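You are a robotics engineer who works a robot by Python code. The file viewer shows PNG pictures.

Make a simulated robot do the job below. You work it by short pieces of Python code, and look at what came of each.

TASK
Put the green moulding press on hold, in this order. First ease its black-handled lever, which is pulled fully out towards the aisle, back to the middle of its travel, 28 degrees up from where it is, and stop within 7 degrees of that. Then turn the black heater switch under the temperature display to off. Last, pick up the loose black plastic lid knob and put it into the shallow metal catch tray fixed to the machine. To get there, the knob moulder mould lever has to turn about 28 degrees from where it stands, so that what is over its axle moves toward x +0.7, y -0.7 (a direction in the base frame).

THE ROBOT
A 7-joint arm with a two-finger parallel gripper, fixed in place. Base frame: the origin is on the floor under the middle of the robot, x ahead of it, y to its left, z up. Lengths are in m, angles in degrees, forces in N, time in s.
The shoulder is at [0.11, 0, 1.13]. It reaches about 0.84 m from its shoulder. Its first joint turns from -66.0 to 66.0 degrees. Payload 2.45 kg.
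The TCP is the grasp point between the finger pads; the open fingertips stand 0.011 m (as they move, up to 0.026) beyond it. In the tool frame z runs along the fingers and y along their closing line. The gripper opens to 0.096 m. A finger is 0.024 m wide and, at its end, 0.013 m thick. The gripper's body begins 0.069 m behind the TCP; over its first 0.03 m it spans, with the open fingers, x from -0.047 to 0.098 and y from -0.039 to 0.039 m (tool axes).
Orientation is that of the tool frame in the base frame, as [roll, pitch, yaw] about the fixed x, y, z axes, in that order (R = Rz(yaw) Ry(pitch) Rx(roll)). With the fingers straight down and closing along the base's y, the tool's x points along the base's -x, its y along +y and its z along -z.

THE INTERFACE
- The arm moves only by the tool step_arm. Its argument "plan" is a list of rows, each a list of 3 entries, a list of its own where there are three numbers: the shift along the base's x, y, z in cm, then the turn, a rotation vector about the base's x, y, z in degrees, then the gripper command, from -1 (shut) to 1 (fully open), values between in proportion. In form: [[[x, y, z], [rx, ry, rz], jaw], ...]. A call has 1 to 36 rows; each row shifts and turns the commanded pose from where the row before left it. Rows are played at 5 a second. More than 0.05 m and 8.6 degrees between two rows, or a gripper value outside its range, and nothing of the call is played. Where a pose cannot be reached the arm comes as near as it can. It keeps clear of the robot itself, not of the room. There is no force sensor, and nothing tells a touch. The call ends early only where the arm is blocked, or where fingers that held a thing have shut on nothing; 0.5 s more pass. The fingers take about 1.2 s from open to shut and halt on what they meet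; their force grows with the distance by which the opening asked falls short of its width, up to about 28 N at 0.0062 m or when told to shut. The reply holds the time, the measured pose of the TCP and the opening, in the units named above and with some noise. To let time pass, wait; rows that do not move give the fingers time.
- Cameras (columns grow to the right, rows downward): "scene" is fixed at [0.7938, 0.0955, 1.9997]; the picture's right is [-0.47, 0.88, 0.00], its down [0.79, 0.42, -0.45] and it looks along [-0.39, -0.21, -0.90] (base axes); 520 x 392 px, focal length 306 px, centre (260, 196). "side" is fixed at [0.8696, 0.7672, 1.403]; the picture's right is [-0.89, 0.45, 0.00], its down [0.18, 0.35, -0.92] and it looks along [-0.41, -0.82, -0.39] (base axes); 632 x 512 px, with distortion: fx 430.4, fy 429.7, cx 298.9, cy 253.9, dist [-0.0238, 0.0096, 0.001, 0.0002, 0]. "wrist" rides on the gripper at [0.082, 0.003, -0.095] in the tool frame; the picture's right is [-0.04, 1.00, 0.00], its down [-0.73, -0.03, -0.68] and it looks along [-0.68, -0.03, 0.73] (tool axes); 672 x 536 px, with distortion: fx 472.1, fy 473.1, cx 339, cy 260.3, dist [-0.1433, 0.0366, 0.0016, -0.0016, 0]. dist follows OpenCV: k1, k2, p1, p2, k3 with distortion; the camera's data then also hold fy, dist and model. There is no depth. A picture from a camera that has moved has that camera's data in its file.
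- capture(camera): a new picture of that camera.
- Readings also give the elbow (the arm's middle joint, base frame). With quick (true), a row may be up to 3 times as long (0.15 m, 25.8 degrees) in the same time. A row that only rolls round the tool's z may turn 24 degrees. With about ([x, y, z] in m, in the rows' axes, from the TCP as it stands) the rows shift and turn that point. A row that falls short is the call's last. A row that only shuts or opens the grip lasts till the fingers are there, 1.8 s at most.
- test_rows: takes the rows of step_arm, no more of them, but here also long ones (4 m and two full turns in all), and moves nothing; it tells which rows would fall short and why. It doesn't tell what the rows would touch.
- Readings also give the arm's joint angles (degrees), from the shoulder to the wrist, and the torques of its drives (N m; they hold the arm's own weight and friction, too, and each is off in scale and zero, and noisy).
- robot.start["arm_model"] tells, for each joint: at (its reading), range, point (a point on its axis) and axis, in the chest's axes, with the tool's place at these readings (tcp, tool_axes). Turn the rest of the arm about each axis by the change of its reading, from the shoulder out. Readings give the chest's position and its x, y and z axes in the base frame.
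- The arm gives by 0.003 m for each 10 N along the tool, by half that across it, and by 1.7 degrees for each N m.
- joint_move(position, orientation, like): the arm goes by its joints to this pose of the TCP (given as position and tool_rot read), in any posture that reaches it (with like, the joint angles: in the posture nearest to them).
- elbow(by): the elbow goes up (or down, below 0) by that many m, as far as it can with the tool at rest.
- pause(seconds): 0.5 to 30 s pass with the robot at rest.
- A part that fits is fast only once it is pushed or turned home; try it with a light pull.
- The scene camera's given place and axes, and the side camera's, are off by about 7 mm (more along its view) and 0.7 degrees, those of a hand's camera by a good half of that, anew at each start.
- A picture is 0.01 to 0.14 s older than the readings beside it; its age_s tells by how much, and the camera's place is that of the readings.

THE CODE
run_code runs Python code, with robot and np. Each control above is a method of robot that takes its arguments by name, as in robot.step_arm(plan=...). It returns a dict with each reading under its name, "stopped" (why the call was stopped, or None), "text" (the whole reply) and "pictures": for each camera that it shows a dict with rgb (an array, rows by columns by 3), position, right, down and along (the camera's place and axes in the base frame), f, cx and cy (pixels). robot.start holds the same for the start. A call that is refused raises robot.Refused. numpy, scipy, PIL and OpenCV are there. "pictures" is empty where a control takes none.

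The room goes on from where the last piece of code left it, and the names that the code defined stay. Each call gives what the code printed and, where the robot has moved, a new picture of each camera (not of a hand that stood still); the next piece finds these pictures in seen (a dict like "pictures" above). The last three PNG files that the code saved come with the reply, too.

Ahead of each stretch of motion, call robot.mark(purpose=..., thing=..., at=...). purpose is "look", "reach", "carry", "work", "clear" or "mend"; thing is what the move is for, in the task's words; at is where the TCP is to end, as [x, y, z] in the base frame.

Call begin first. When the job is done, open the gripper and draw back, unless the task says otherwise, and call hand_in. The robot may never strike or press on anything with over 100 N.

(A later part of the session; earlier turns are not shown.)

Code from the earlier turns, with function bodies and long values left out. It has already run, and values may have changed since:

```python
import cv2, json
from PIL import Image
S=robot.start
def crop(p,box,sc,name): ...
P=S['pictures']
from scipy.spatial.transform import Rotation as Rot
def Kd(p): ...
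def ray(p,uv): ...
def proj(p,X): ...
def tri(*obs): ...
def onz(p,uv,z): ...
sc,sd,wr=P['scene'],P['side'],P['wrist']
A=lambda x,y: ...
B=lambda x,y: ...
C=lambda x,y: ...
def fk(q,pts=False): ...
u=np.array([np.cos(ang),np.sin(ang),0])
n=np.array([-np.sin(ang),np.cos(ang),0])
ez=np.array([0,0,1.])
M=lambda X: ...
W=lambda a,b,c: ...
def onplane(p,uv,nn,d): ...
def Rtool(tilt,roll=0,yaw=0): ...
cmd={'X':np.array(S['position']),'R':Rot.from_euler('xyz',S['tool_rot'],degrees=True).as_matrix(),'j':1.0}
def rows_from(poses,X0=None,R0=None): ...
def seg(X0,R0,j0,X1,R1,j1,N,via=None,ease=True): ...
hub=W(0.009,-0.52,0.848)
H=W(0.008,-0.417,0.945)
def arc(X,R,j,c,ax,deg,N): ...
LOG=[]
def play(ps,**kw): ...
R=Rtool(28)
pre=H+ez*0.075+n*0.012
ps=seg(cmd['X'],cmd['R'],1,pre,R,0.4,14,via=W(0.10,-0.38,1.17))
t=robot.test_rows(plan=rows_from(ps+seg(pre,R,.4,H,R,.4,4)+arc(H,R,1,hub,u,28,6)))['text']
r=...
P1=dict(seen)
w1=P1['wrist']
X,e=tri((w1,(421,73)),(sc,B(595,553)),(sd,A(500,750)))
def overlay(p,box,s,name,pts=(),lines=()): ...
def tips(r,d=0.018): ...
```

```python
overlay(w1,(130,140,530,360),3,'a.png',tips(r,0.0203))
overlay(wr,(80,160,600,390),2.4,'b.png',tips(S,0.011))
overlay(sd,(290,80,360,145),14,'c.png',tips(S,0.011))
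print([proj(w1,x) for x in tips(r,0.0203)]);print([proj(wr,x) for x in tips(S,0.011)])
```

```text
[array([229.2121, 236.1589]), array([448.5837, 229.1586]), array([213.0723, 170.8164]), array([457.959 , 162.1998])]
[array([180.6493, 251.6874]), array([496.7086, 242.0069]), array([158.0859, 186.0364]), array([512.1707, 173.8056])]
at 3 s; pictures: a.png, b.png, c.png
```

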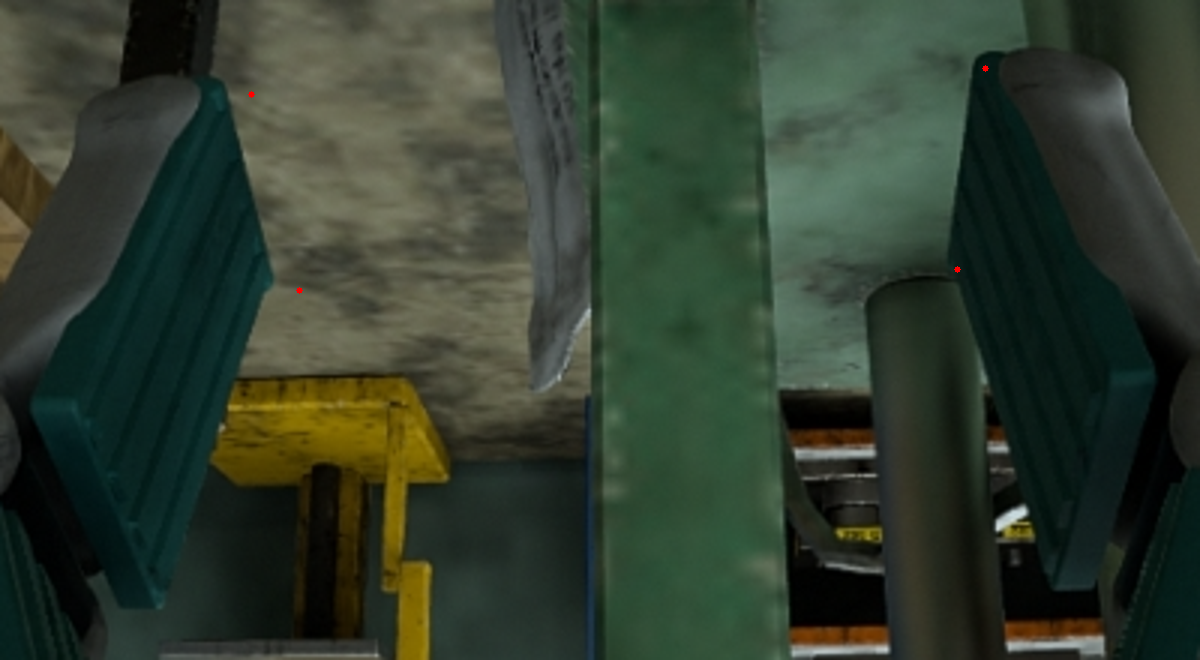

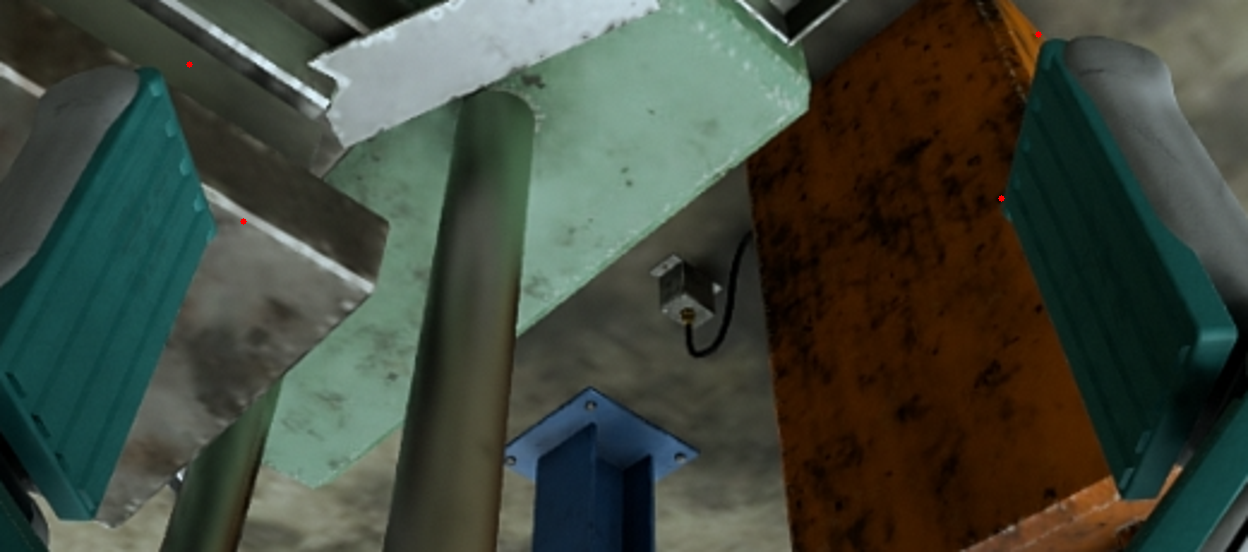

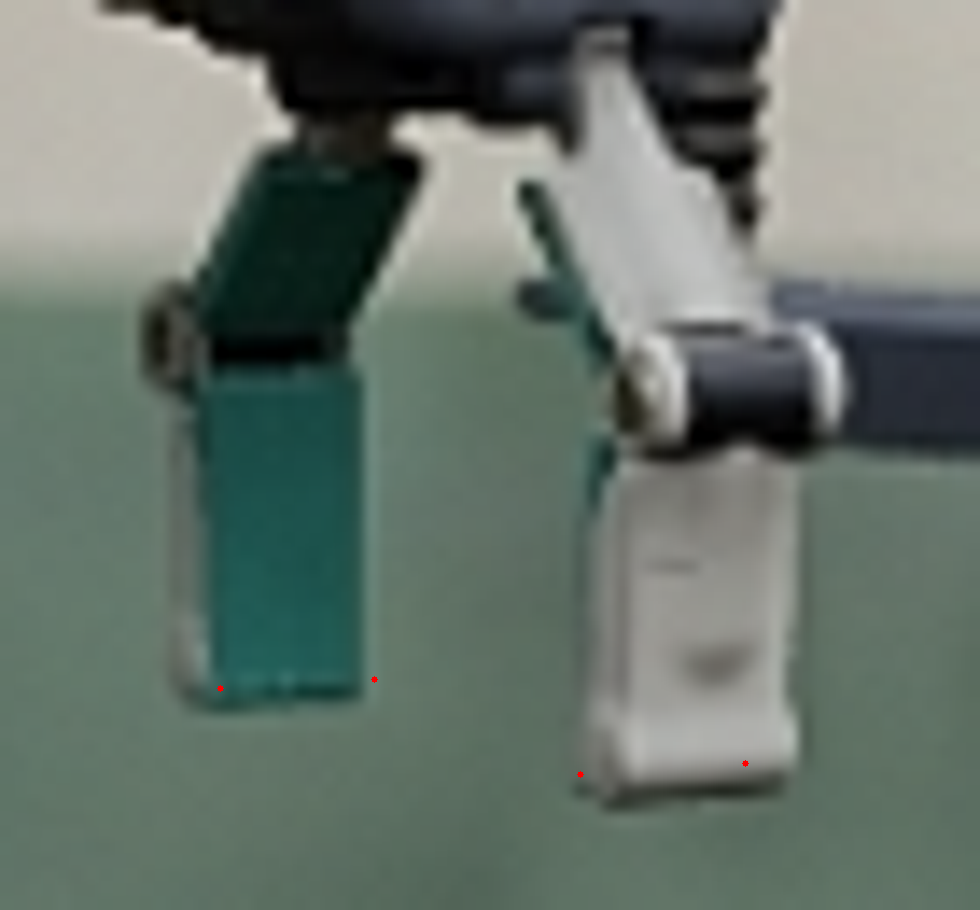

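```python
from scipy.optimize import least_squares
r1=r
def Z(x0,y0,s): return lambda x,y:(x0+x/s-.5,y0+y/s-.5)
def corr(p,d):
    Rm=np.array([p['right'],p['down'],p['along']]).T;q=dict(p)
    q['position']=np.array(p['position'])+Rm@d[:3];R2=Rm@Rot.from_rotvec(d[3:]).as_matrix()
    q['right'],q['down'],q['along']=R2.T;return q
def tp(r,sx,sy,d,out=0):
    R=Rot.from_euler('xyz',r['tool_rot'],degrees=True).as_matrix();return np.array(r['position'])+R@np.array([sx*.012,sy*(r['grip_width']/2+out),d])
a_=Z(130,140,3);b_=Z(80,160,2.4);c_=Z(290,80,14);d_=Z(245,170,8);e_=Z(190,120,9);f_=Z(300,0,4);g_=Z(200,260,7);h_=Z(200,0,3)
# (cam,pic,uv,reading,sx,sy,tipindex,out,sigma)
KN=[('wrist',w1,a_(224,78),r1,1,-1,1,0,2),('wrist',w1,a_(274,281),r1,-1,-1,1,0,2),('wrist',w1,a_(975,53),r1,1,1,1,0,2),('wrist',w1,a_(947,260),r1,-1,1,1,0,2),
('wrist',wr,b_(161,69),S,1,-1,0,0,2),('wrist',wr,b_(218,230),S,-1,-1,0,0,2),('wrist',wr,b_(1043,40),S,1,1,0,0,2),('wrist',wr,b_(1002,207),S,-1,1,0,0,2),
('side',sd,c_(210,708),S,-1,-1,0,0,.6),('side',sd,c_(363,698),S,1,-1,0,0,.6),('side',sd,c_(575,795),S,-1,1,0,0,1),
('side',sd,d_(583,399),r1,1,-1,1,0,.8),('side',sd,d_(470,432),r1,-1,1,1,0.008,1),('side',sd,d_(528,468),r1,1,1,1,0.008,1),
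('scene',sc,e_(305,365),r1,-1,-1,1,0,.7),('scene',sc,e_(356,366),r1,1,-1,1,0,.7),('scene',sc,e_(354,522),r1,-1,1,1,0.011,1),('scene',sc,e_(408,524),r1,1,1,1,0.011,1)]
FT={'tip':[('wrist',w1,f_(479,297),1.5),('side',sd,d_(603,481),.6),('scene',sc,B(595,553),.6)],
'b1':[('wrist',w1,f_(1020,132),2),('side',sd,d_(282,830),.7),('scene',sc,e_(316,836),.7)],
'b2':[('wrist',w1,f_(850,484),2),('side',sd,d_(83,803),.8),('scene',sc,e_(156,876),.8)],
'b3':[('side',sd,d_(354,745),.8),('scene',sc,e_(277,684),.8)],
'b4':[('side',sd,d_(168,722),.8),('scene',sc,e_(113,722),.8)],
'gb':[('side',sd,d_(462,602),.7),('scene',sc,B(521,617),.7)],
'rb':[('side',sd,d_(303,728),1),('scene',sc,e_(208,676),1)],
'es':[('side',sd,A(335,435),.7),('scene',sc,B(270,301),.7)],
'knob':[('side',sd,C(437,245),.7),('scene',sc,g_(313,198),.7),('wrist',wr,h_(196,331),1)],
't1':[('side',sd,C(487,378),.7),('wrist',wr,h_(294,247),1)],
't2':[('side',sd,C(750,431),.7),('scene',sc,g_(652,147),.7)],
't3':[('side',sd,C(590,775),.7),('scene',sc,g_(809,571),.7),('wrist',wr,h_(871,337),1)],
't4':[('side',sd,C(267,683),.7),('wrist',wr,h_(627,535),1)],
'c1':[('side',sd,C(440,386),.7),('scene',sc,g_(450,353),.7),('wrist',wr,h_(433,383),1)],
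'c2':[('side',sd,C(337,436),.7),('scene',sc,g_(428,470),.7),('wrist',wr,h_(464,490),1)],
'c3':[('side',sd,C(263,131),.7),('scene',sc,g_(128,250),1),('wrist',wr,h_(26,558),1)],
'c4':[('side',sd,C(164,160),.7),('wrist',wr,h_(70,664),1)]}
CI={'scene':0,'side':1,'wrist':2}
def BA(verbose=True):
    global CAL,PT
    names=list(FT);x0=np.concatenate([np.zeros(18),[.011,.0203]]+[tri(*[(o[1],o[2]) for o in FT[k]])[0] for k in names])
    sg=np.array([.005,.005,.009,.009,.009,.009]*2+[.003,.003,.005,.005,.005,.005])
    def res(x):
        o=list(x[:18]/sg)+[(x[18]-.011)/.0007,(x[19]-.0203)/.002]
        for c,p,uv,rr,sx,sy,ti,out,s in KN: o+=list((proj(corr(p,x[6*CI[c]:6*CI[c]+6]),tp(rr,sx,sy,x[18+ti],out))-uv)/s)
        for i,k in enumerate(names):
            for c,p,uv,s in FT[k]: o+=list((proj(corr(p,x[6*CI[c]:6*CI[c]+6]),x[20+3*i:23+3*i])-uv)/s)
        return np.array(o)
    so=least_squares(res,x0,x_scale=0.01,loss='soft_l1');x=so.x
    CAL={c:x[6*i:6*i+6] for c,i in CI.items()};PT={k:x[20+3*i:23+3*i] for i,k in enumerate(names)}
    if verbose:
        print('rms',np.sqrt(np.mean(so.fun**2)),np.abs(so.fun).max(),CAL,x[18:20])
        for k in names: print(k,PT[k],M(PT[k]))
BA()
for a,b in(('t4','t1'),('t3','t2'),('b1','b3'),('t2','t1'),('t3','t4'),('tip','rb')):
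    d=PT[a]-PT[b];print(a,b,np.degrees(np.arctan2(d[1],d[0])),np.linalg.norm(d))
```

```text
rms 0.5118870496152226 3.894736843515716 {'scene': array([ 0.0008,  0.0005,  0.001 , -0.0053,  0.0109,  0.0074]), 'side': array([ 0.002 , -0.0023, -0.0007,  0.0005, -0.0027,  0.0056]), 'wrist': array([ 0.0012, -0.0011,  0.0044, -0.0015,  0.0029, -0.003 ])} [0.0106 0.0226]
tip [ 0.2943 -0.2444  0.9846] [ 0.0306 -0.3814  0.9846]
b1 [ 0.4256 -0.2436  0.875 ] [ 0.1229 -0.4748  0.875 ]
b2 [ 0.4789 -0.2971  0.8763] [ 0.1219 -0.5503  0.8763]
b3 [ 0.3718 -0.2948  0.8765] [ 0.0487 -0.472   0.8765]
b4 [ 0.4226 -0.3519  0.874 ] [ 0.0433 -0.5483  0.874 ]
gb [ 0.3312 -0.2845  0.9303] [ 0.0277 -0.4358  0.9303]
rb [ 0.3796 -0.3259  0.8725] [ 0.0319 -0.4993  0.8725]
es [ 0.301  -0.4512  1.1295] [-0.1127 -0.5305  1.1295]
knob [ 0.6444 -0.0368  0.8411] [ 0.4237 -0.4869  0.8411]
t1 [0.6346 0.0018 0.7729] [ 0.4445 -0.453   0.7729]
t2 [0.5234 0.1118 0.7749] [ 0.4456 -0.2965  0.7749]
t3 [0.6845 0.2734 0.7754] [ 0.6738 -0.299   0.7754]
t4 [0.7961 0.1618 0.7743] [ 0.6718 -0.4567  0.7743]
c1 [0.6785 0.0631 0.8274] [ 0.519  -0.4415  0.8274]
c2 [0.7349 0.0761 0.8265] [ 0.5677 -0.4728  0.8265]
c3 [ 0.7195 -0.1137  0.8958] [ 0.4211 -0.5943  0.8958]
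c4 [ 0.7768 -0.106   0.8969] [ 0.4667 -0.6299  0.8969]
t4 t1 44.75279415743252 0.22730344275217254
t3 t2 45.085686379454984 0.22818518060818102
b1 b3 43.56426845256298 0.07427291110868649
t2 t1 135.29982676795876 0.15648097162535754
t3 t4 134.9752648379252 0.1577921859331685
tip rb 136.32064795890116 0.16273748604547528
at 3 s; pictures: none, as the robot has not moved
```

```python
ang=np.radians(45.0)
u=np.array([np.cos(ang),np.sin(ang),0]);n=np.array([-np.sin(ang),np.cos(ang),0])
cs=lambda p:corr(p,CAL['side']);cc=lambda p:corr(p,CAL['scene']);cw=lambda p:corr(p,CAL['wrist'])
for k in PT: print(k,M(PT[k]))
ul=M(PT['tip'])[0]
Lp=[M(onplane(cs(sd),uv,u,ul)) for uv in (d_(603,481),d_(462,602),d_(310,722))];print(Lp)
d=Lp[0]-Lp[2];print(np.degrees(np.arctan2(d[2],d[1])))
nb=np.mean([M(PT[k])[1] for k in('b1','b2','b3','b4')]);print(nb)
for uv in (f_(215,133),f_(215,234),f_(220,335)): print(M(onplane(cw(w1),uv,n,nb)))
hub=W(ul,nb,Lp[2][2]+(nb-Lp[2][1])*d[2]/d[1]);print(M(hub),np.linalg.norm(PT['tip']-hub))
circ=lambda c,r,a,b,N=16:[c+r*(np.cos(t)*a+np.sin(t)*b) for t in np.linspace(0,2*np.pi,N,endpoint=False)]
pts=circ(hub-u*.011,.016,n,ez)+[hub]
overlay(cs(P1['side']),(245,215,335,300),11,'a.png',pts,[(hub,PT['tip'])])
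overlay(cw(w1),(300,0,600,200),4,'b.png',pts,[(hub,PT['tip'])])
overlay(cc(sc),(195,160,255,225),14,'c.png',pts,[(hub,PT['tip'])])
```

```text
tip [ 0.0353 -0.381   0.9846]
b1 [ 0.1287 -0.4732  0.875 ]
b2 [ 0.1286 -0.5487  0.8763]
b3 [ 0.0545 -0.4714  0.8765]
b4 [ 0.05   -0.5477  0.874 ]
gb [ 0.033  -0.4354  0.9303]
rb [ 0.038  -0.4989  0.8725]
es [-0.1062 -0.5319  1.1295]
knob [ 0.4297 -0.4817  0.8411]
t1 [ 0.45   -0.4475  0.7729]
t2 [ 0.4492 -0.291   0.7749]
t3 [ 0.6774 -0.2907  0.7754]
t4 [ 0.6773 -0.4485  0.7743]
c1 [ 0.5243 -0.4351  0.8274]
c2 [ 0.5735 -0.4659  0.8265]
c3 [ 0.4284 -0.5891  0.8958]
c4 [ 0.4743 -0.6242  0.8969]
[array([ 0.0353, -0.3814,  0.9846]), array([ 0.0353, -0.4347,  0.9313]), array([ 0.0353, -0.4957,  0.8747])]
43.880840398903224
-0.5102707462678342
[ 0.0245 -0.5103  0.838 ]
[ 0.0238 -0.5103  0.8585]
[ 0.0239 -0.5103  0.8777]
[ 0.0353 -0.5103  0.8606] 0.17915583539099766
at 3 s; pictures: a.png, b.png, c.png
```

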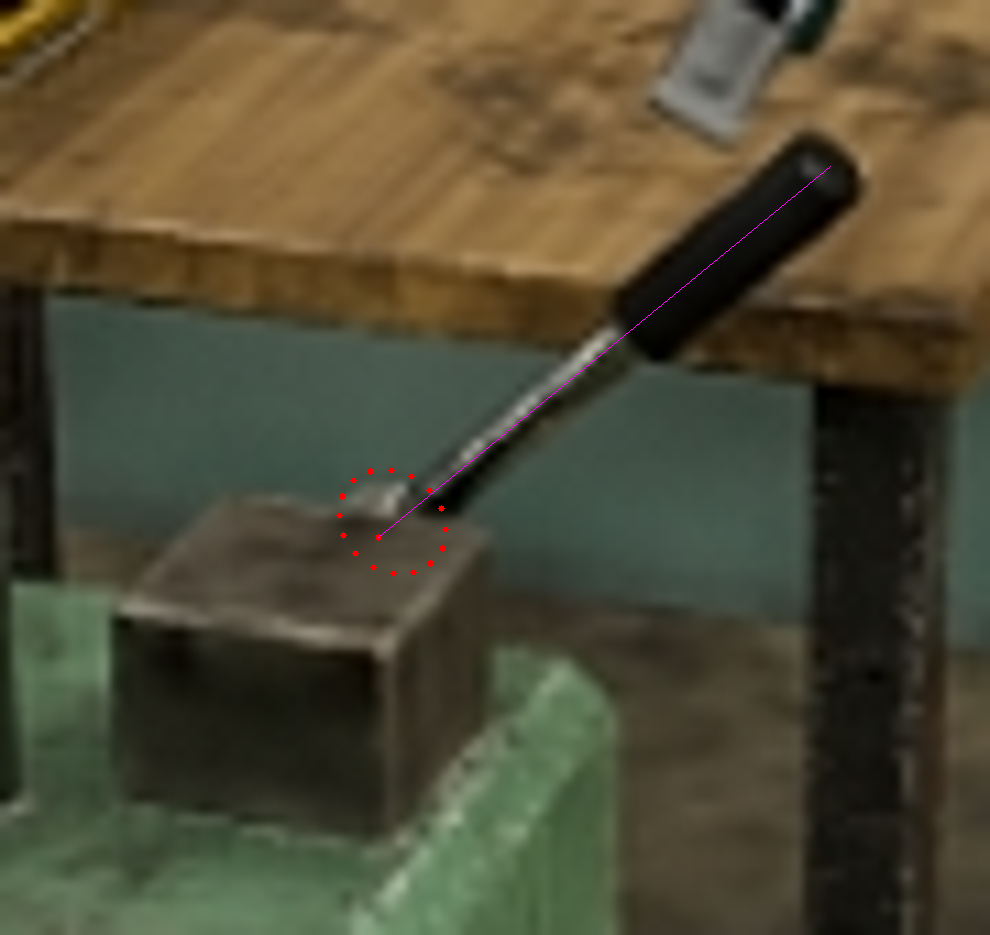

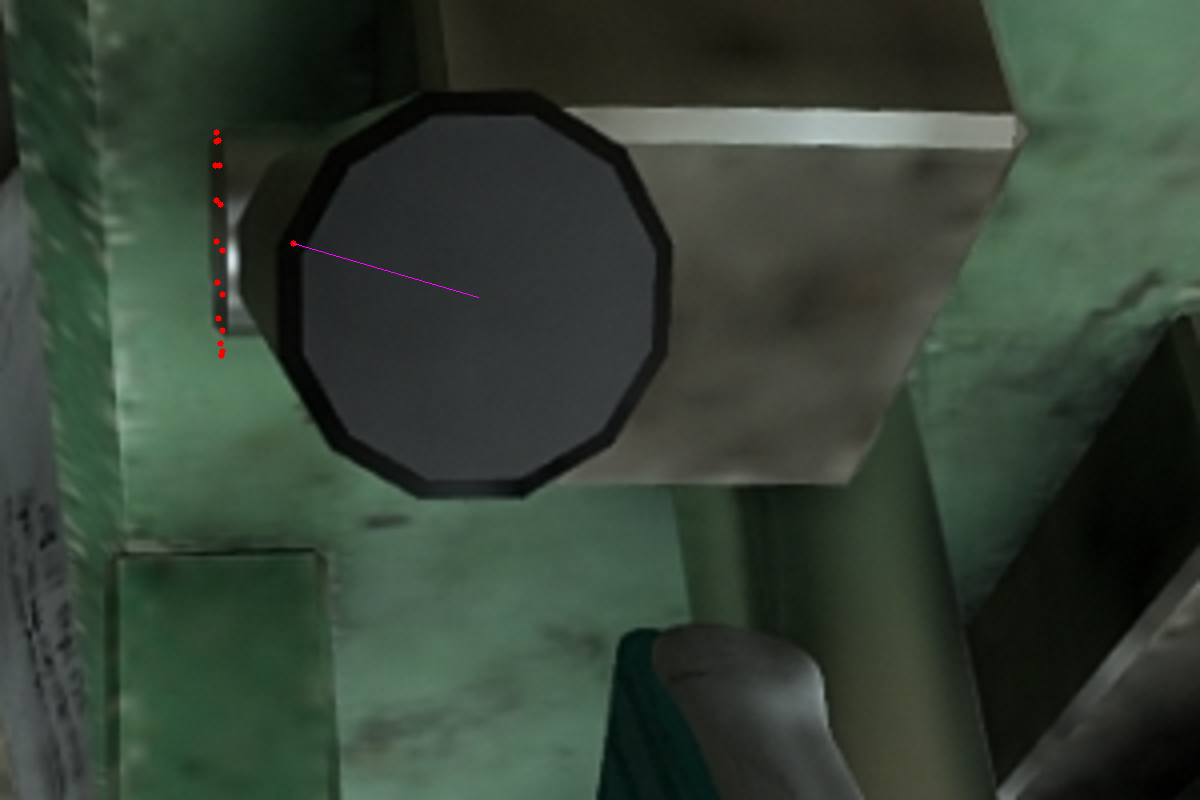

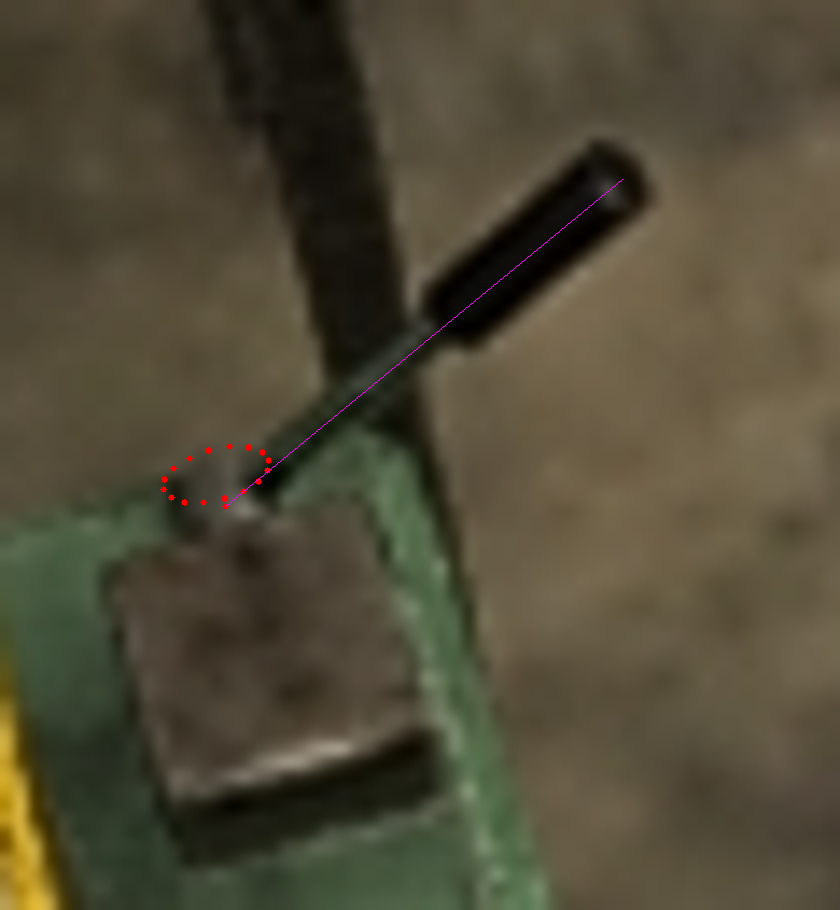

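```python
hub=W(0.0353,-0.510,0.858);ld=(PT['tip']-hub)/np.linalg.norm(PT['tip']-hub);print(np.degrees(np.arcsin(ld[2])))
H=hub+ld*0.150;R=Rtool(28)
via=W(0.0353,-0.403,1.012)
ps=seg(cmd['X'],cmd['R'],0.4,H,R,0.3,5,via=via)+[(H,R,-1)]
t=robot.test_rows(plan=rows_from(ps+arc(H,R,-1,hub,u,28,8)))['text'];print(t)
if t.startswith('every'):
    robot.mark(purpose='reach',thing='black-handled lever',at=[float(v) for v in H])
    r=play(ps)
```

```text
44.46821605325076
every row is in reach
time: 6.1
position: [0.3119, -0.2618, 0.9636]
tool_rot: [179.8, 27.8, 134.8]
grip_width: 0.0229
joint angles: [17.5, 20.9, -41.8, 146.8, 121.1, 21.1, -127.1]
joint torques: [0.91, -5.11, -1.97, -3.45, 0.22, 0.28, -0.1]
elbow: [0.2313, -0.0575, 1.4233]
joints allow a turn about the tool's z of: [0.0, 0.0]
chest position: [0.1117, 0.0, 1.13]
chest axes: [[1.0, 0.0, 0.0], [0.0, 1.0, 0.0], [0.0, 0.0, 1.0]]
stopped None cmd [ 0.3099 -0.26    0.9631] M [ 0.0354 -0.4057  0.9636]
at 6 s; pictures: scene, wrist, side
```

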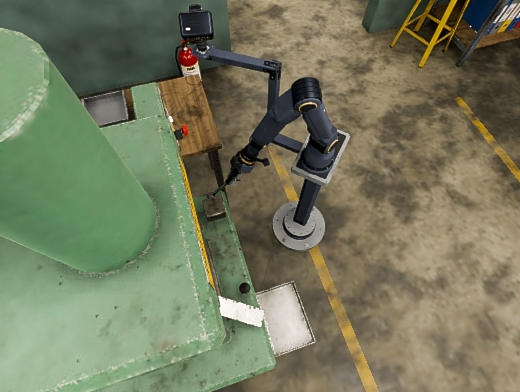

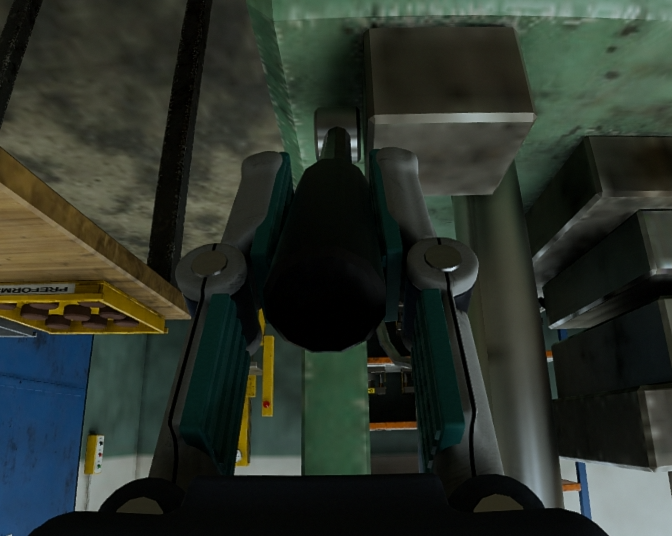

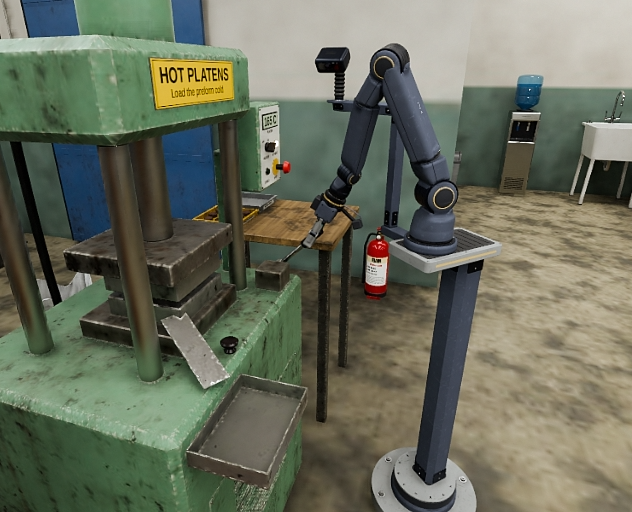

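```python
P2=dict(seen);r2=r
ps=arc(cmd['X'],cmd['R'],-1,hub,u,28.5,9)
robot.mark(purpose='work',thing='black-handled lever',at=[float(v) for v in ps[-1][0]])
r=play(ps);P3=r['pictures'];r3=r
def lever(a,L=0.18): return hub+L*(np.cos(np.radians(44.3+a))*n+np.sin(np.radians(44.3+a))*ez)
overlay(cs(P3['side']),(245,190,335,300),9,'a.png',[hub],[(hub,lever(a)) for a in(0,21,28,35)])
```

```text
time: 8.2
position: [0.3536, -0.3041, 1.0016]
tool_rot: [-179.5, -1.1, 134.7]
grip_width: 0.0229
joint angles: [15.2, 33.3, -46.5, 109.5, 29.9, 51.2, -31.5]
joint torques: [-0.25, -10.22, -1.93, -6.32, 0.78, -0.07, -0.03]
elbow: [0.2889, -0.0702, 1.3909]
joints allow a turn about the tool's z of: [230.0, -170.0]
chest position: [0.1117, -0.0001, 1.13]
chest axes: [[1.0, 0.0, 0.0], [0.0, 1.0, 0.0001], [0.0, -0.0001, 1.0]]
stopped None cmd [ 0.3545 -0.3046  1.0014] M [ 0.035  -0.4651  1.0016]
Traceback (most recent call last):
  File "code12", line 7, in <module>
    overlay(cs(P3['side']),(245,190,335,300),9,'a.png',[hub],[(hub,lever(a)) for a in(0,21,28,35)])
               ~~^^^^^^^^
KeyError: 'side'
at 8 s; pictures: scene, wrist, side
```

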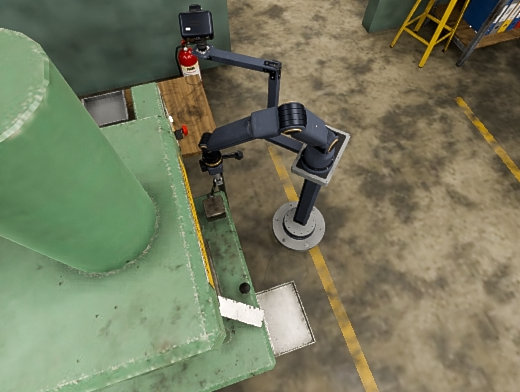

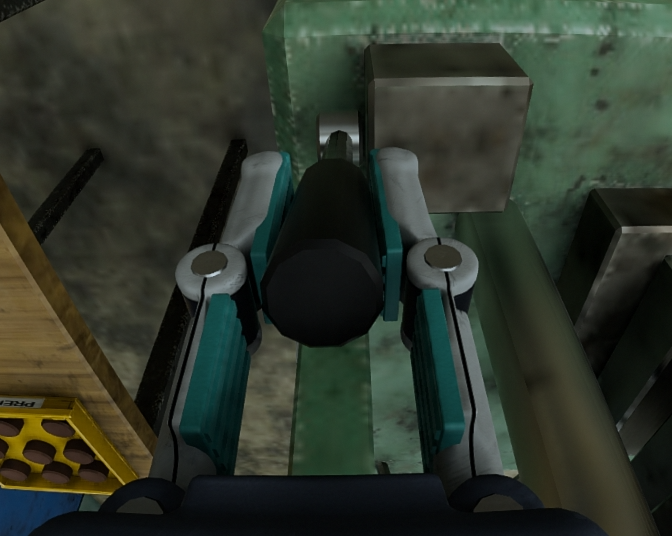

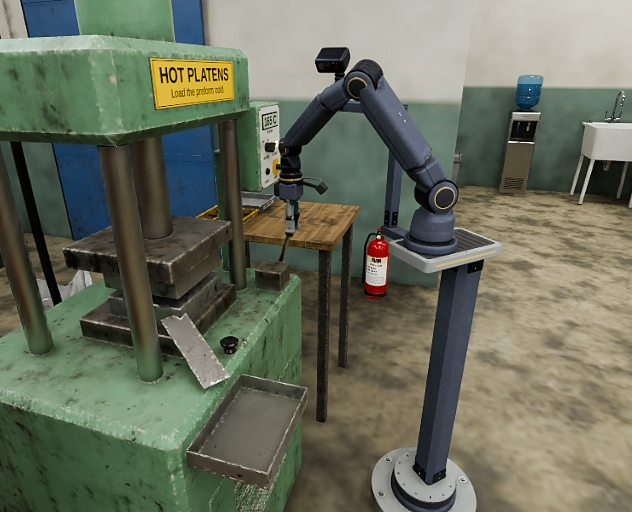

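```python
P3=dict(seen)
overlay(cs(P3['side']),(245,190,335,300),9,'a.png',[hub],[(hub,lever(a)) for a in(0,21,28,35)])
i_=Z(250,95,12)
for uv in [(250,325),(253,327)]:
  X,e=tri((cs(sd),i_(280,627)),(cc(sc),B(*uv)));print('sw front',M(X),e)
X,e=tri((cs(sd),i_(205,625)),(cc(sc),B(214,335)));print('sw base',M(X),e)
X,e=tri((cs(sd),i_(150,1116)),(cw(w1),(329,469)));print('screw',M(X),e)
X,e=tri((cs(sd),i_(360,990)),(cw(w1),(73,465)));print('screw',M(X),e)
npn=M(X)[1]
for uv in[(205,625),(215,915),(305,858),(120,178),(343,138),(157,562),(218,542)]: print(uv,M(onplane(cs(sd),i_(*uv),n,npn)))
av=np.mean([robot.capture(camera='side')['pictures']['side']['rgb'].astype(float) for _ in range(1)]+[p['side']['rgb'].astype(float) for p in(P,P1,P2)],0).astype(np.uint8)
crop(av,(258,132,284,166),30,'b.png');crop(sc,(165,115,200,150),24,'c.png')
```

```text
sw front [-0.0309 -0.5439  1.2021] [0.0016, 0.0016]
sw front [-0.0286 -0.5427  1.2026] [0.0018, 0.0018]
sw base [-0.0305 -0.5634  1.2018] [0.0015, 0.0015]
screw [ 0.0044 -0.5698  1.0861] [0.0005, 0.0005]
screw [-0.1445 -0.5704  1.0856] [0.0004, 0.0004]
(205, 625) [-0.0434 -0.5704  1.199 ]
(215, 915) [-0.0435 -0.5704  1.1267]
(305, 858) [-0.1062 -0.5704  1.1289]
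(120, 178) [-0.0014 -0.5704  1.308 ]
(343, 138) [-0.1463 -0.5704  1.3067]
(157, 562) [-0.0148 -0.5704  1.2184]
(218, 542) [-0.0536 -0.5704  1.2178]
at 10 s; pictures: a.png, b.png, c.png
```

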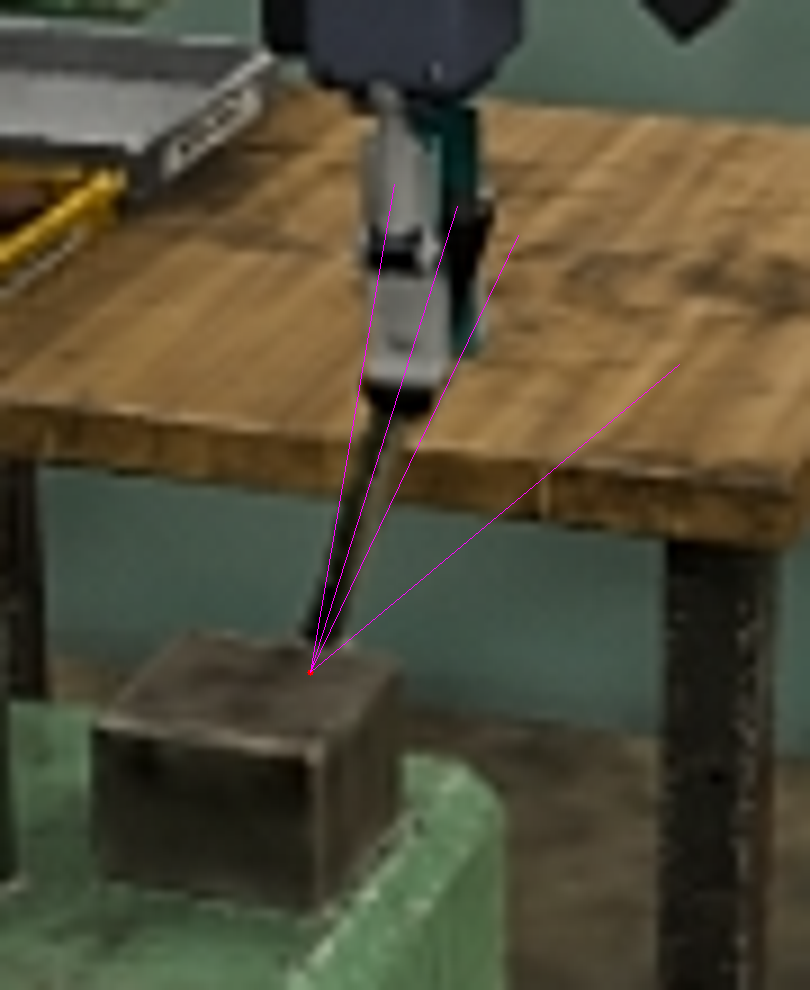

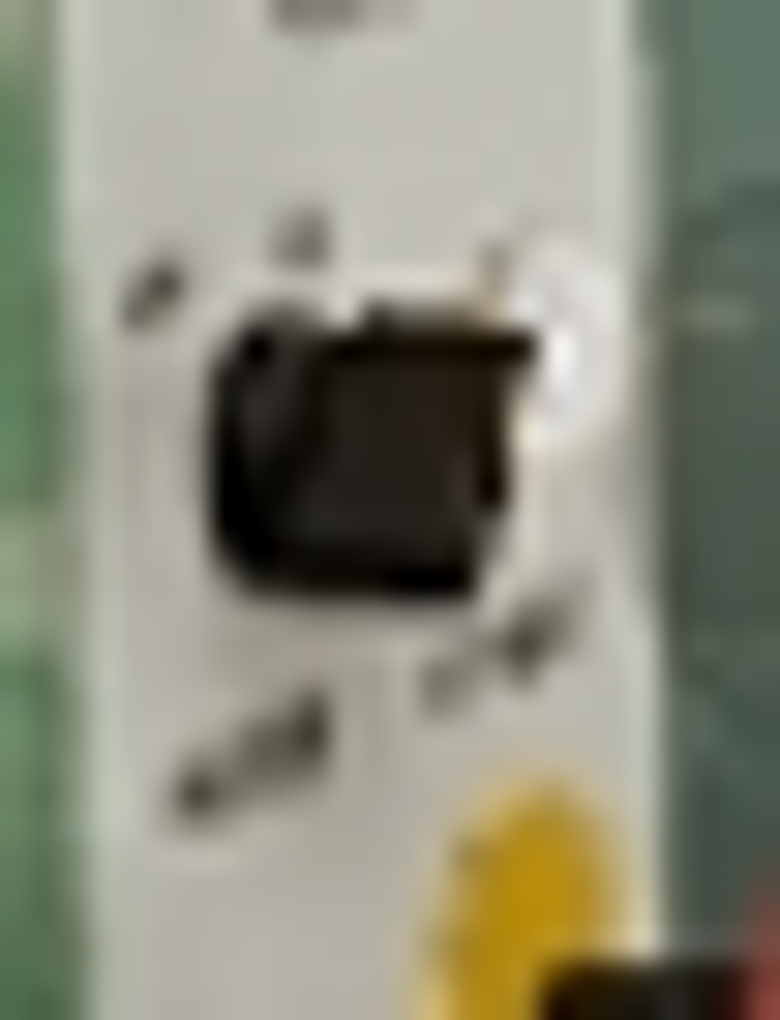

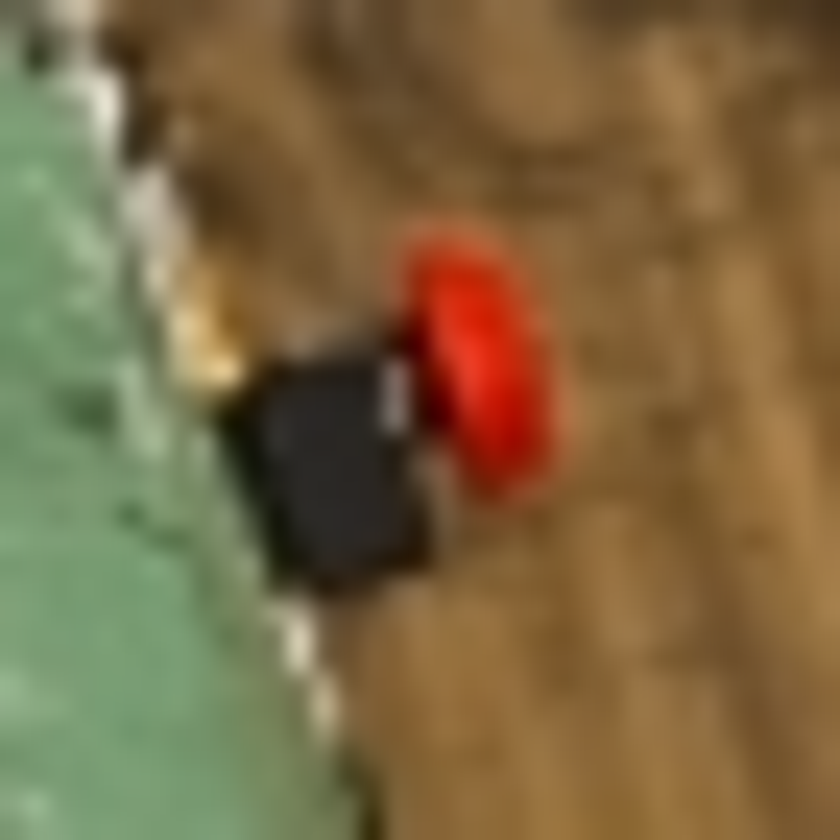

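```python
for nm,a,b in [('post top',(398,107),(274,66)),('post bot',(389,228),(270,137)),('end',(339,104),(203,52))]:
    X,e=tri((cs(sd),a),(cc(sc),b));print(nm,X,M(X),e)
SW=W(-0.036,-0.535,1.201)
X0,R0=cmd['X'],cmd['R']
up=X0+ez*0.07+n*0.008
preS=W(-0.036,-0.495,1.201)
rel=[(X0,R0,0.1)]+seg(X0,R0,0.1,up,R0,0.1,3,ease=False)
RS=Rtool(90,-45);print(M(RS[:,0]))
go=seg(up,R0,0.1,preS,RS,0.0,16,via=W(0.01,-0.462,1.16))
ins=seg(preS,RS,0,SW,RS,0,3);tr=arc(SW,RS,-1,SW,n,90,8)
print(max(np.linalg.norm(r[1]) for r in rows_from(rel+go)))
t=robot.test_rows(plan=rows_from(rel+go+ins+tr));print({k:v for k,v in t.items() if k!='pictures'})
```

```text
post top [ 0.0638 -0.2245  1.3128] [-0.1136 -0.2039  1.3128] [0.0001, 0.0001]
post bot [ 0.0691 -0.2196  0.9591] [-0.1064 -0.2041  0.9591] [0.0027, 0.0027]
end [ 0.1091 -0.4605  1.3084] [-0.2485 -0.4028  1.3084] [0.0001, 0.0001]
[-0.7071  0.     -0.7071]
7.698735218261571
{'stopped': None, 'text': "would fall short: row 18, 19, 20, 21, 22, 23, 24, 25, 26, 27, 28, 29, 30, 31 (row 18: the arm would meet the robot's body; short by 0.008 m and 6.0 degrees; another posture of the arm reaches the last pose)", 'would fall short': "row 18, 19, 20, 21, 22, 23, 24, 25, 26, 27, 28, 29, 30, 31 (row 18: the arm would meet the robot's body; short by 0.008 m and 6.0 degrees; another posture of the arm reaches the last pose)"}
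at 11 s; pictures: scene, wrist, side
```

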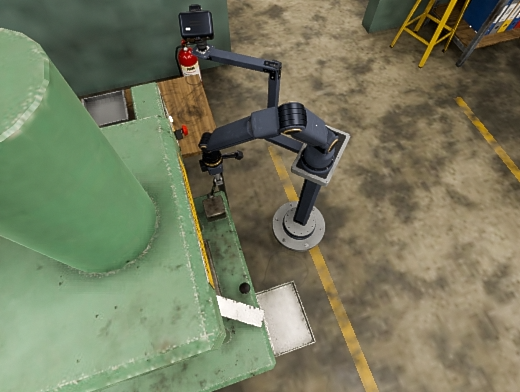

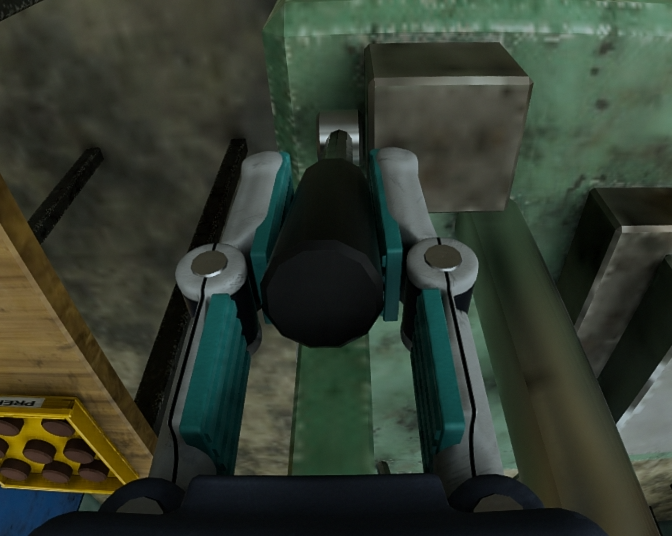

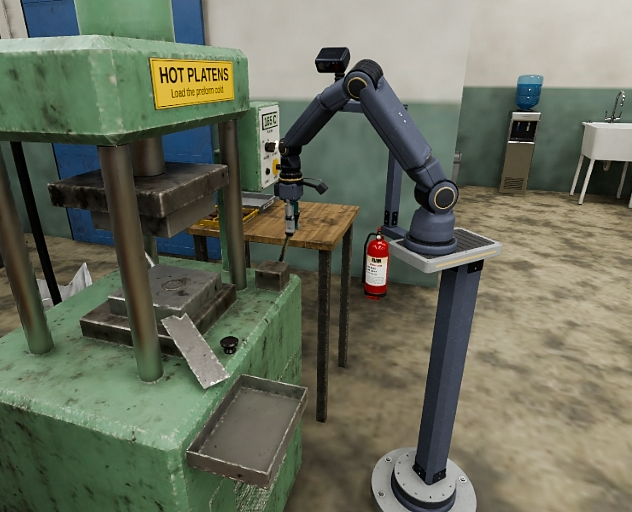

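```python
def T(ps): return robot.test_rows(plan=rows_from(ps))['text']
for (tp_,pn,pu,pz,tf) in [(90,-0.51,-0.036,1.201,90),(75,-0.50,-0.036,1.207,90),(65,-0.50,-0.03,1.21,90),(75,-0.50,-0.036,1.207,80),(80,-0.505,-0.02,1.207,90)]:
    preS=W(pu,pn,pz);Rp=Rtool(tp_,-45);RS=Rtool(tf,-45)
    go=seg(up,R0,0.1,preS,Rp,0.0,16,via=W(0.02,-0.475,1.17))
    ins=seg(preS,Rp,0,SW,RS,0,4);tr=arc(SW,RS,-1,SW,n,90,8)
    print((tp_,pn,pu,pz,tf),T(rel+go+ins+tr))
```

```text
(90, -0.51, -0.036, 1.201, 90) would fall short: row 17, 18, 19, 20, 21, 22, 23, 24, 25, 26, 27, 28, 29, 30, 31, 32 (row 17: the arm would meet the robot's body; short by 0.007 m and 5.0 degrees; another posture of the arm reaches the last pose)
(75, -0.5, -0.036, 1.207, 90) every row is in reach
(65, -0.5, -0.03, 1.21, 90) every row is in reach
(75, -0.5, -0.036, 1.207, 80) every row is in reach
(80, -0.505, -0.02, 1.207, 90) every row is in reach
at 11 s; pictures: scene, wrist, side
```

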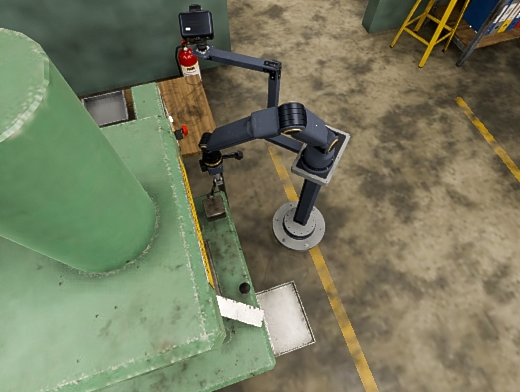

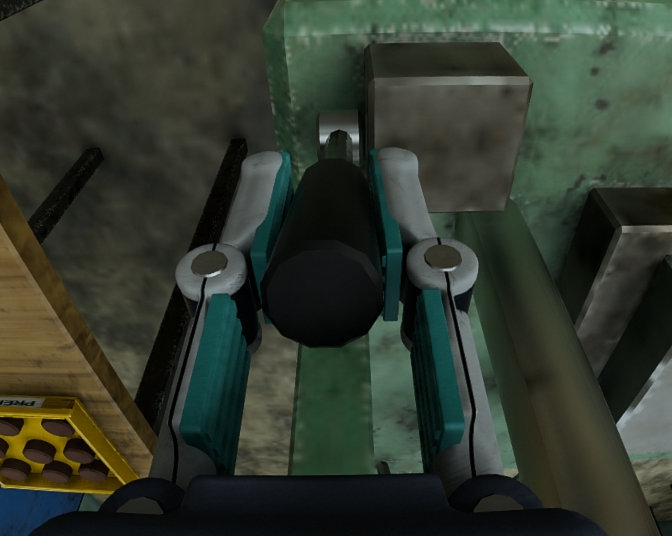

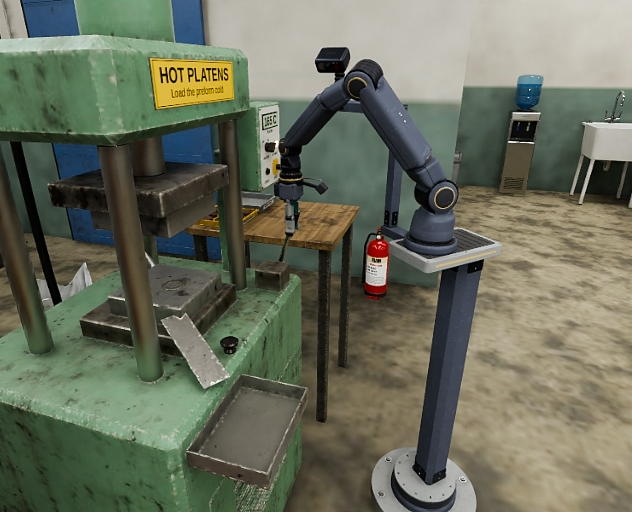

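```python
def boxes(j):
    g=(j+1)*0.024
    return [((-.015,g,-.069),(.015,g+.02,.026)),((-.015,-g-.02,-.069),(.015,-g,.026)),((-.047,-.04,-.15),(.035,.04,-.069)),((.03,-.025,-.125),(.105,.025,-.08)),((-.045,-.045,-.26),(.045,.045,-.15))]
def clear(ps,pts):
    out=[]
    for X,R,j in ps:
        q=(np.atleast_2d(pts)-X)@R
        out.append(min(np.linalg.norm(np.maximum(np.maximum(np.array(a)-q,q-np.array(b)),0),axis=1).min() for a,b in boxes(j)))
    return np.round(out,3)
preS=W(-0.031,-0.495,1.208);Rp=Rtool(72,-45);RS=Rtool(90,-45)
rel=[(X0,R0,0.1)]+seg(X0,R0,0.1,up,R0,0.1,3,ease=False)
go=seg(up,R0,0.1,preS,Rp,0.0,13,via=W(0.02,-0.465,1.17))
ins=seg(preS,Rp,0,SW,RS,0,4);tr=arc(SW,RS,-1,SW,n,90,8)
t=T(rel+go+ins+tr);print(t,max(np.linalg.norm(r[1]) for r in rows_from(rel+go)))
c1=clear(rel+go,[lever(28,L) for L in np.linspace(.05,.18,14)])-.012
c2=clear(rel+go,[PT['es']])-.02;c3=clear(rel+go,[W(-.035,-.555,1.201)])-.02
c4=clear(rel+go,[W(a,-.545,z) for a in(.08,.1,.15) for z in(1.28,1.32,1.36)])
print(c1,c2,c3,c4,sep='\n')
if t.startswith('every') and min(c1.min(),c2.min(),c3.min(),c4.min())>0.01:
    robot.mark(purpose='clear',thing='black-handled lever',at=[float(v) for v in up]);play(rel)
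    robot.mark(purpose='reach',thing='black heater switch',at=[float(v) for v in SW]);r=play(go)
```

```text
every row is in reach 8.03585344913107
[0.014 0.014 0.014 0.019 0.022 0.028 0.036 0.046 0.057 0.066 0.077 0.088
 0.099 0.11  0.12  0.129 0.136]
[0.081 0.084 0.084 0.085 0.089 0.09  0.086 0.078 0.07  0.065 0.059 0.056
 0.058 0.062 0.066 0.069 0.071]
[0.029 0.032 0.034 0.037 0.043 0.048 0.05  0.053 0.061 0.052 0.037 0.022
 0.014 0.013 0.014 0.014 0.016]
[0.037 0.034 0.037 0.04  0.052 0.065 0.076 0.087 0.094 0.099 0.101 0.105
 0.111 0.117 0.122 0.124 0.123]
time: 12.5
position: [0.352, -0.299, 1.0726]
tool_rot: [179.9, -0.7, 134.6]
grip_width: 0.0523
joint angles: [10.4, 24.9, -51.6, 105.9, 22.1, 60.6, -25.3]
joint torques: [1.28, -6.17, -2.2, -5.78, -0.15, 0.08, -0.01]
elbow: [0.2554, -0.0478, 1.4137]
joints allow a turn about the tool's z of: [230.0, -160.0]
chest position: [0.1117, 0.0, 1.13]
chest axes: [[1.0, 0.0, 0.0], [0.0, 1.0, 0.0], [0.0, 0.0, 1.0]]
stopped None cmd [ 0.3489 -0.2989  1.0714] M [ 0.0375 -0.4603  1.0726]
time: 15.5
position: [0.3298, -0.3712, 1.2084]
tool_rot: [-114.5, 42.3, -152.2]
grip_width: 0.0494
joint angles: [42.8, -6.1, -27.5, 137.4, -49.5, -30.7, -11.0]
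joint torques: [1.72, -3.85, 0.16, -6.61, 0.15, -1.04, 0.04]
elbow: [0.0917, -0.0002, 1.453]
joints allow a turn about the tool's z of: [250.0, -160.0]
chest position: [0.1117, 0.0, 1.13]
chest axes: [[1.0, 0.0, 0.0], [0.0, 1.0, 0.0], [0.0, 0.0, 1.0]]
stopped None cmd [ 0.3281 -0.3719  1.208 ] M [-0.0293 -0.4957  1.2084]
at 16 s; pictures: scene, wrist, side
```

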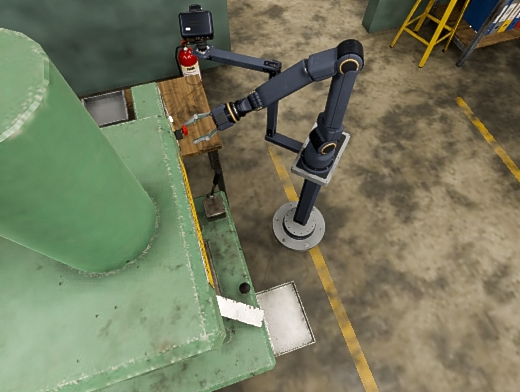

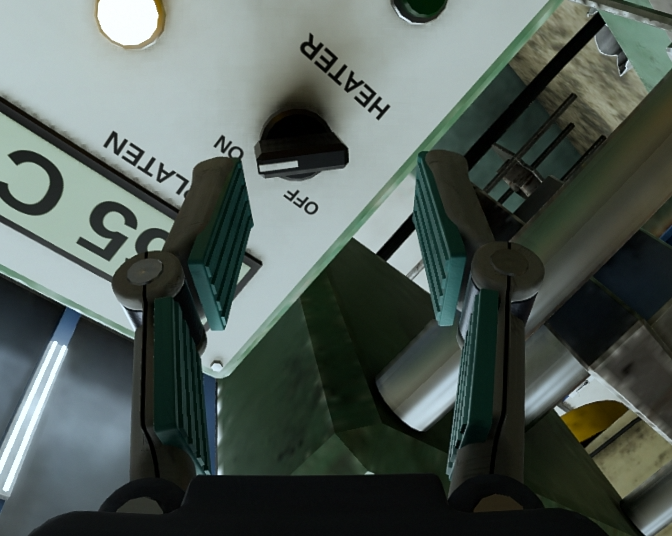

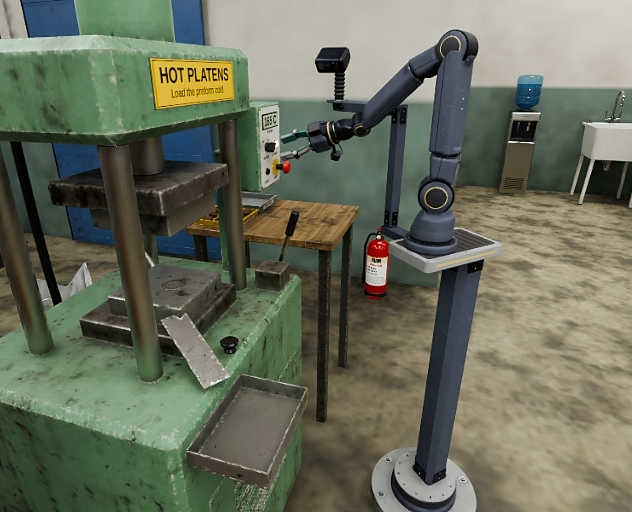

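```python
P4=dict(seen);w4=P4['wrist'];r4=r
crop(w4,(200,80,380,230),6,'a.png')
overlay(cs(P4['side']),(245,190,335,300),9,'b.png',[hub],[(hub,lever(a)) for a in(21,28,35)])
crop(P4['side'],(250,110,350,180),11,'c.png')
print(M(tri((cw(w4),(217,366)),(cs(sd),i_(120,178)))[0]),tri((cw(w4),(217,366)),(cs(sd),i_(120,178)))[1])
```

```text
[ 0.0024 -0.5688  1.3082] [0.0001, 0.0001]
at 16 s; pictures: a.png, b.png, c.png
```

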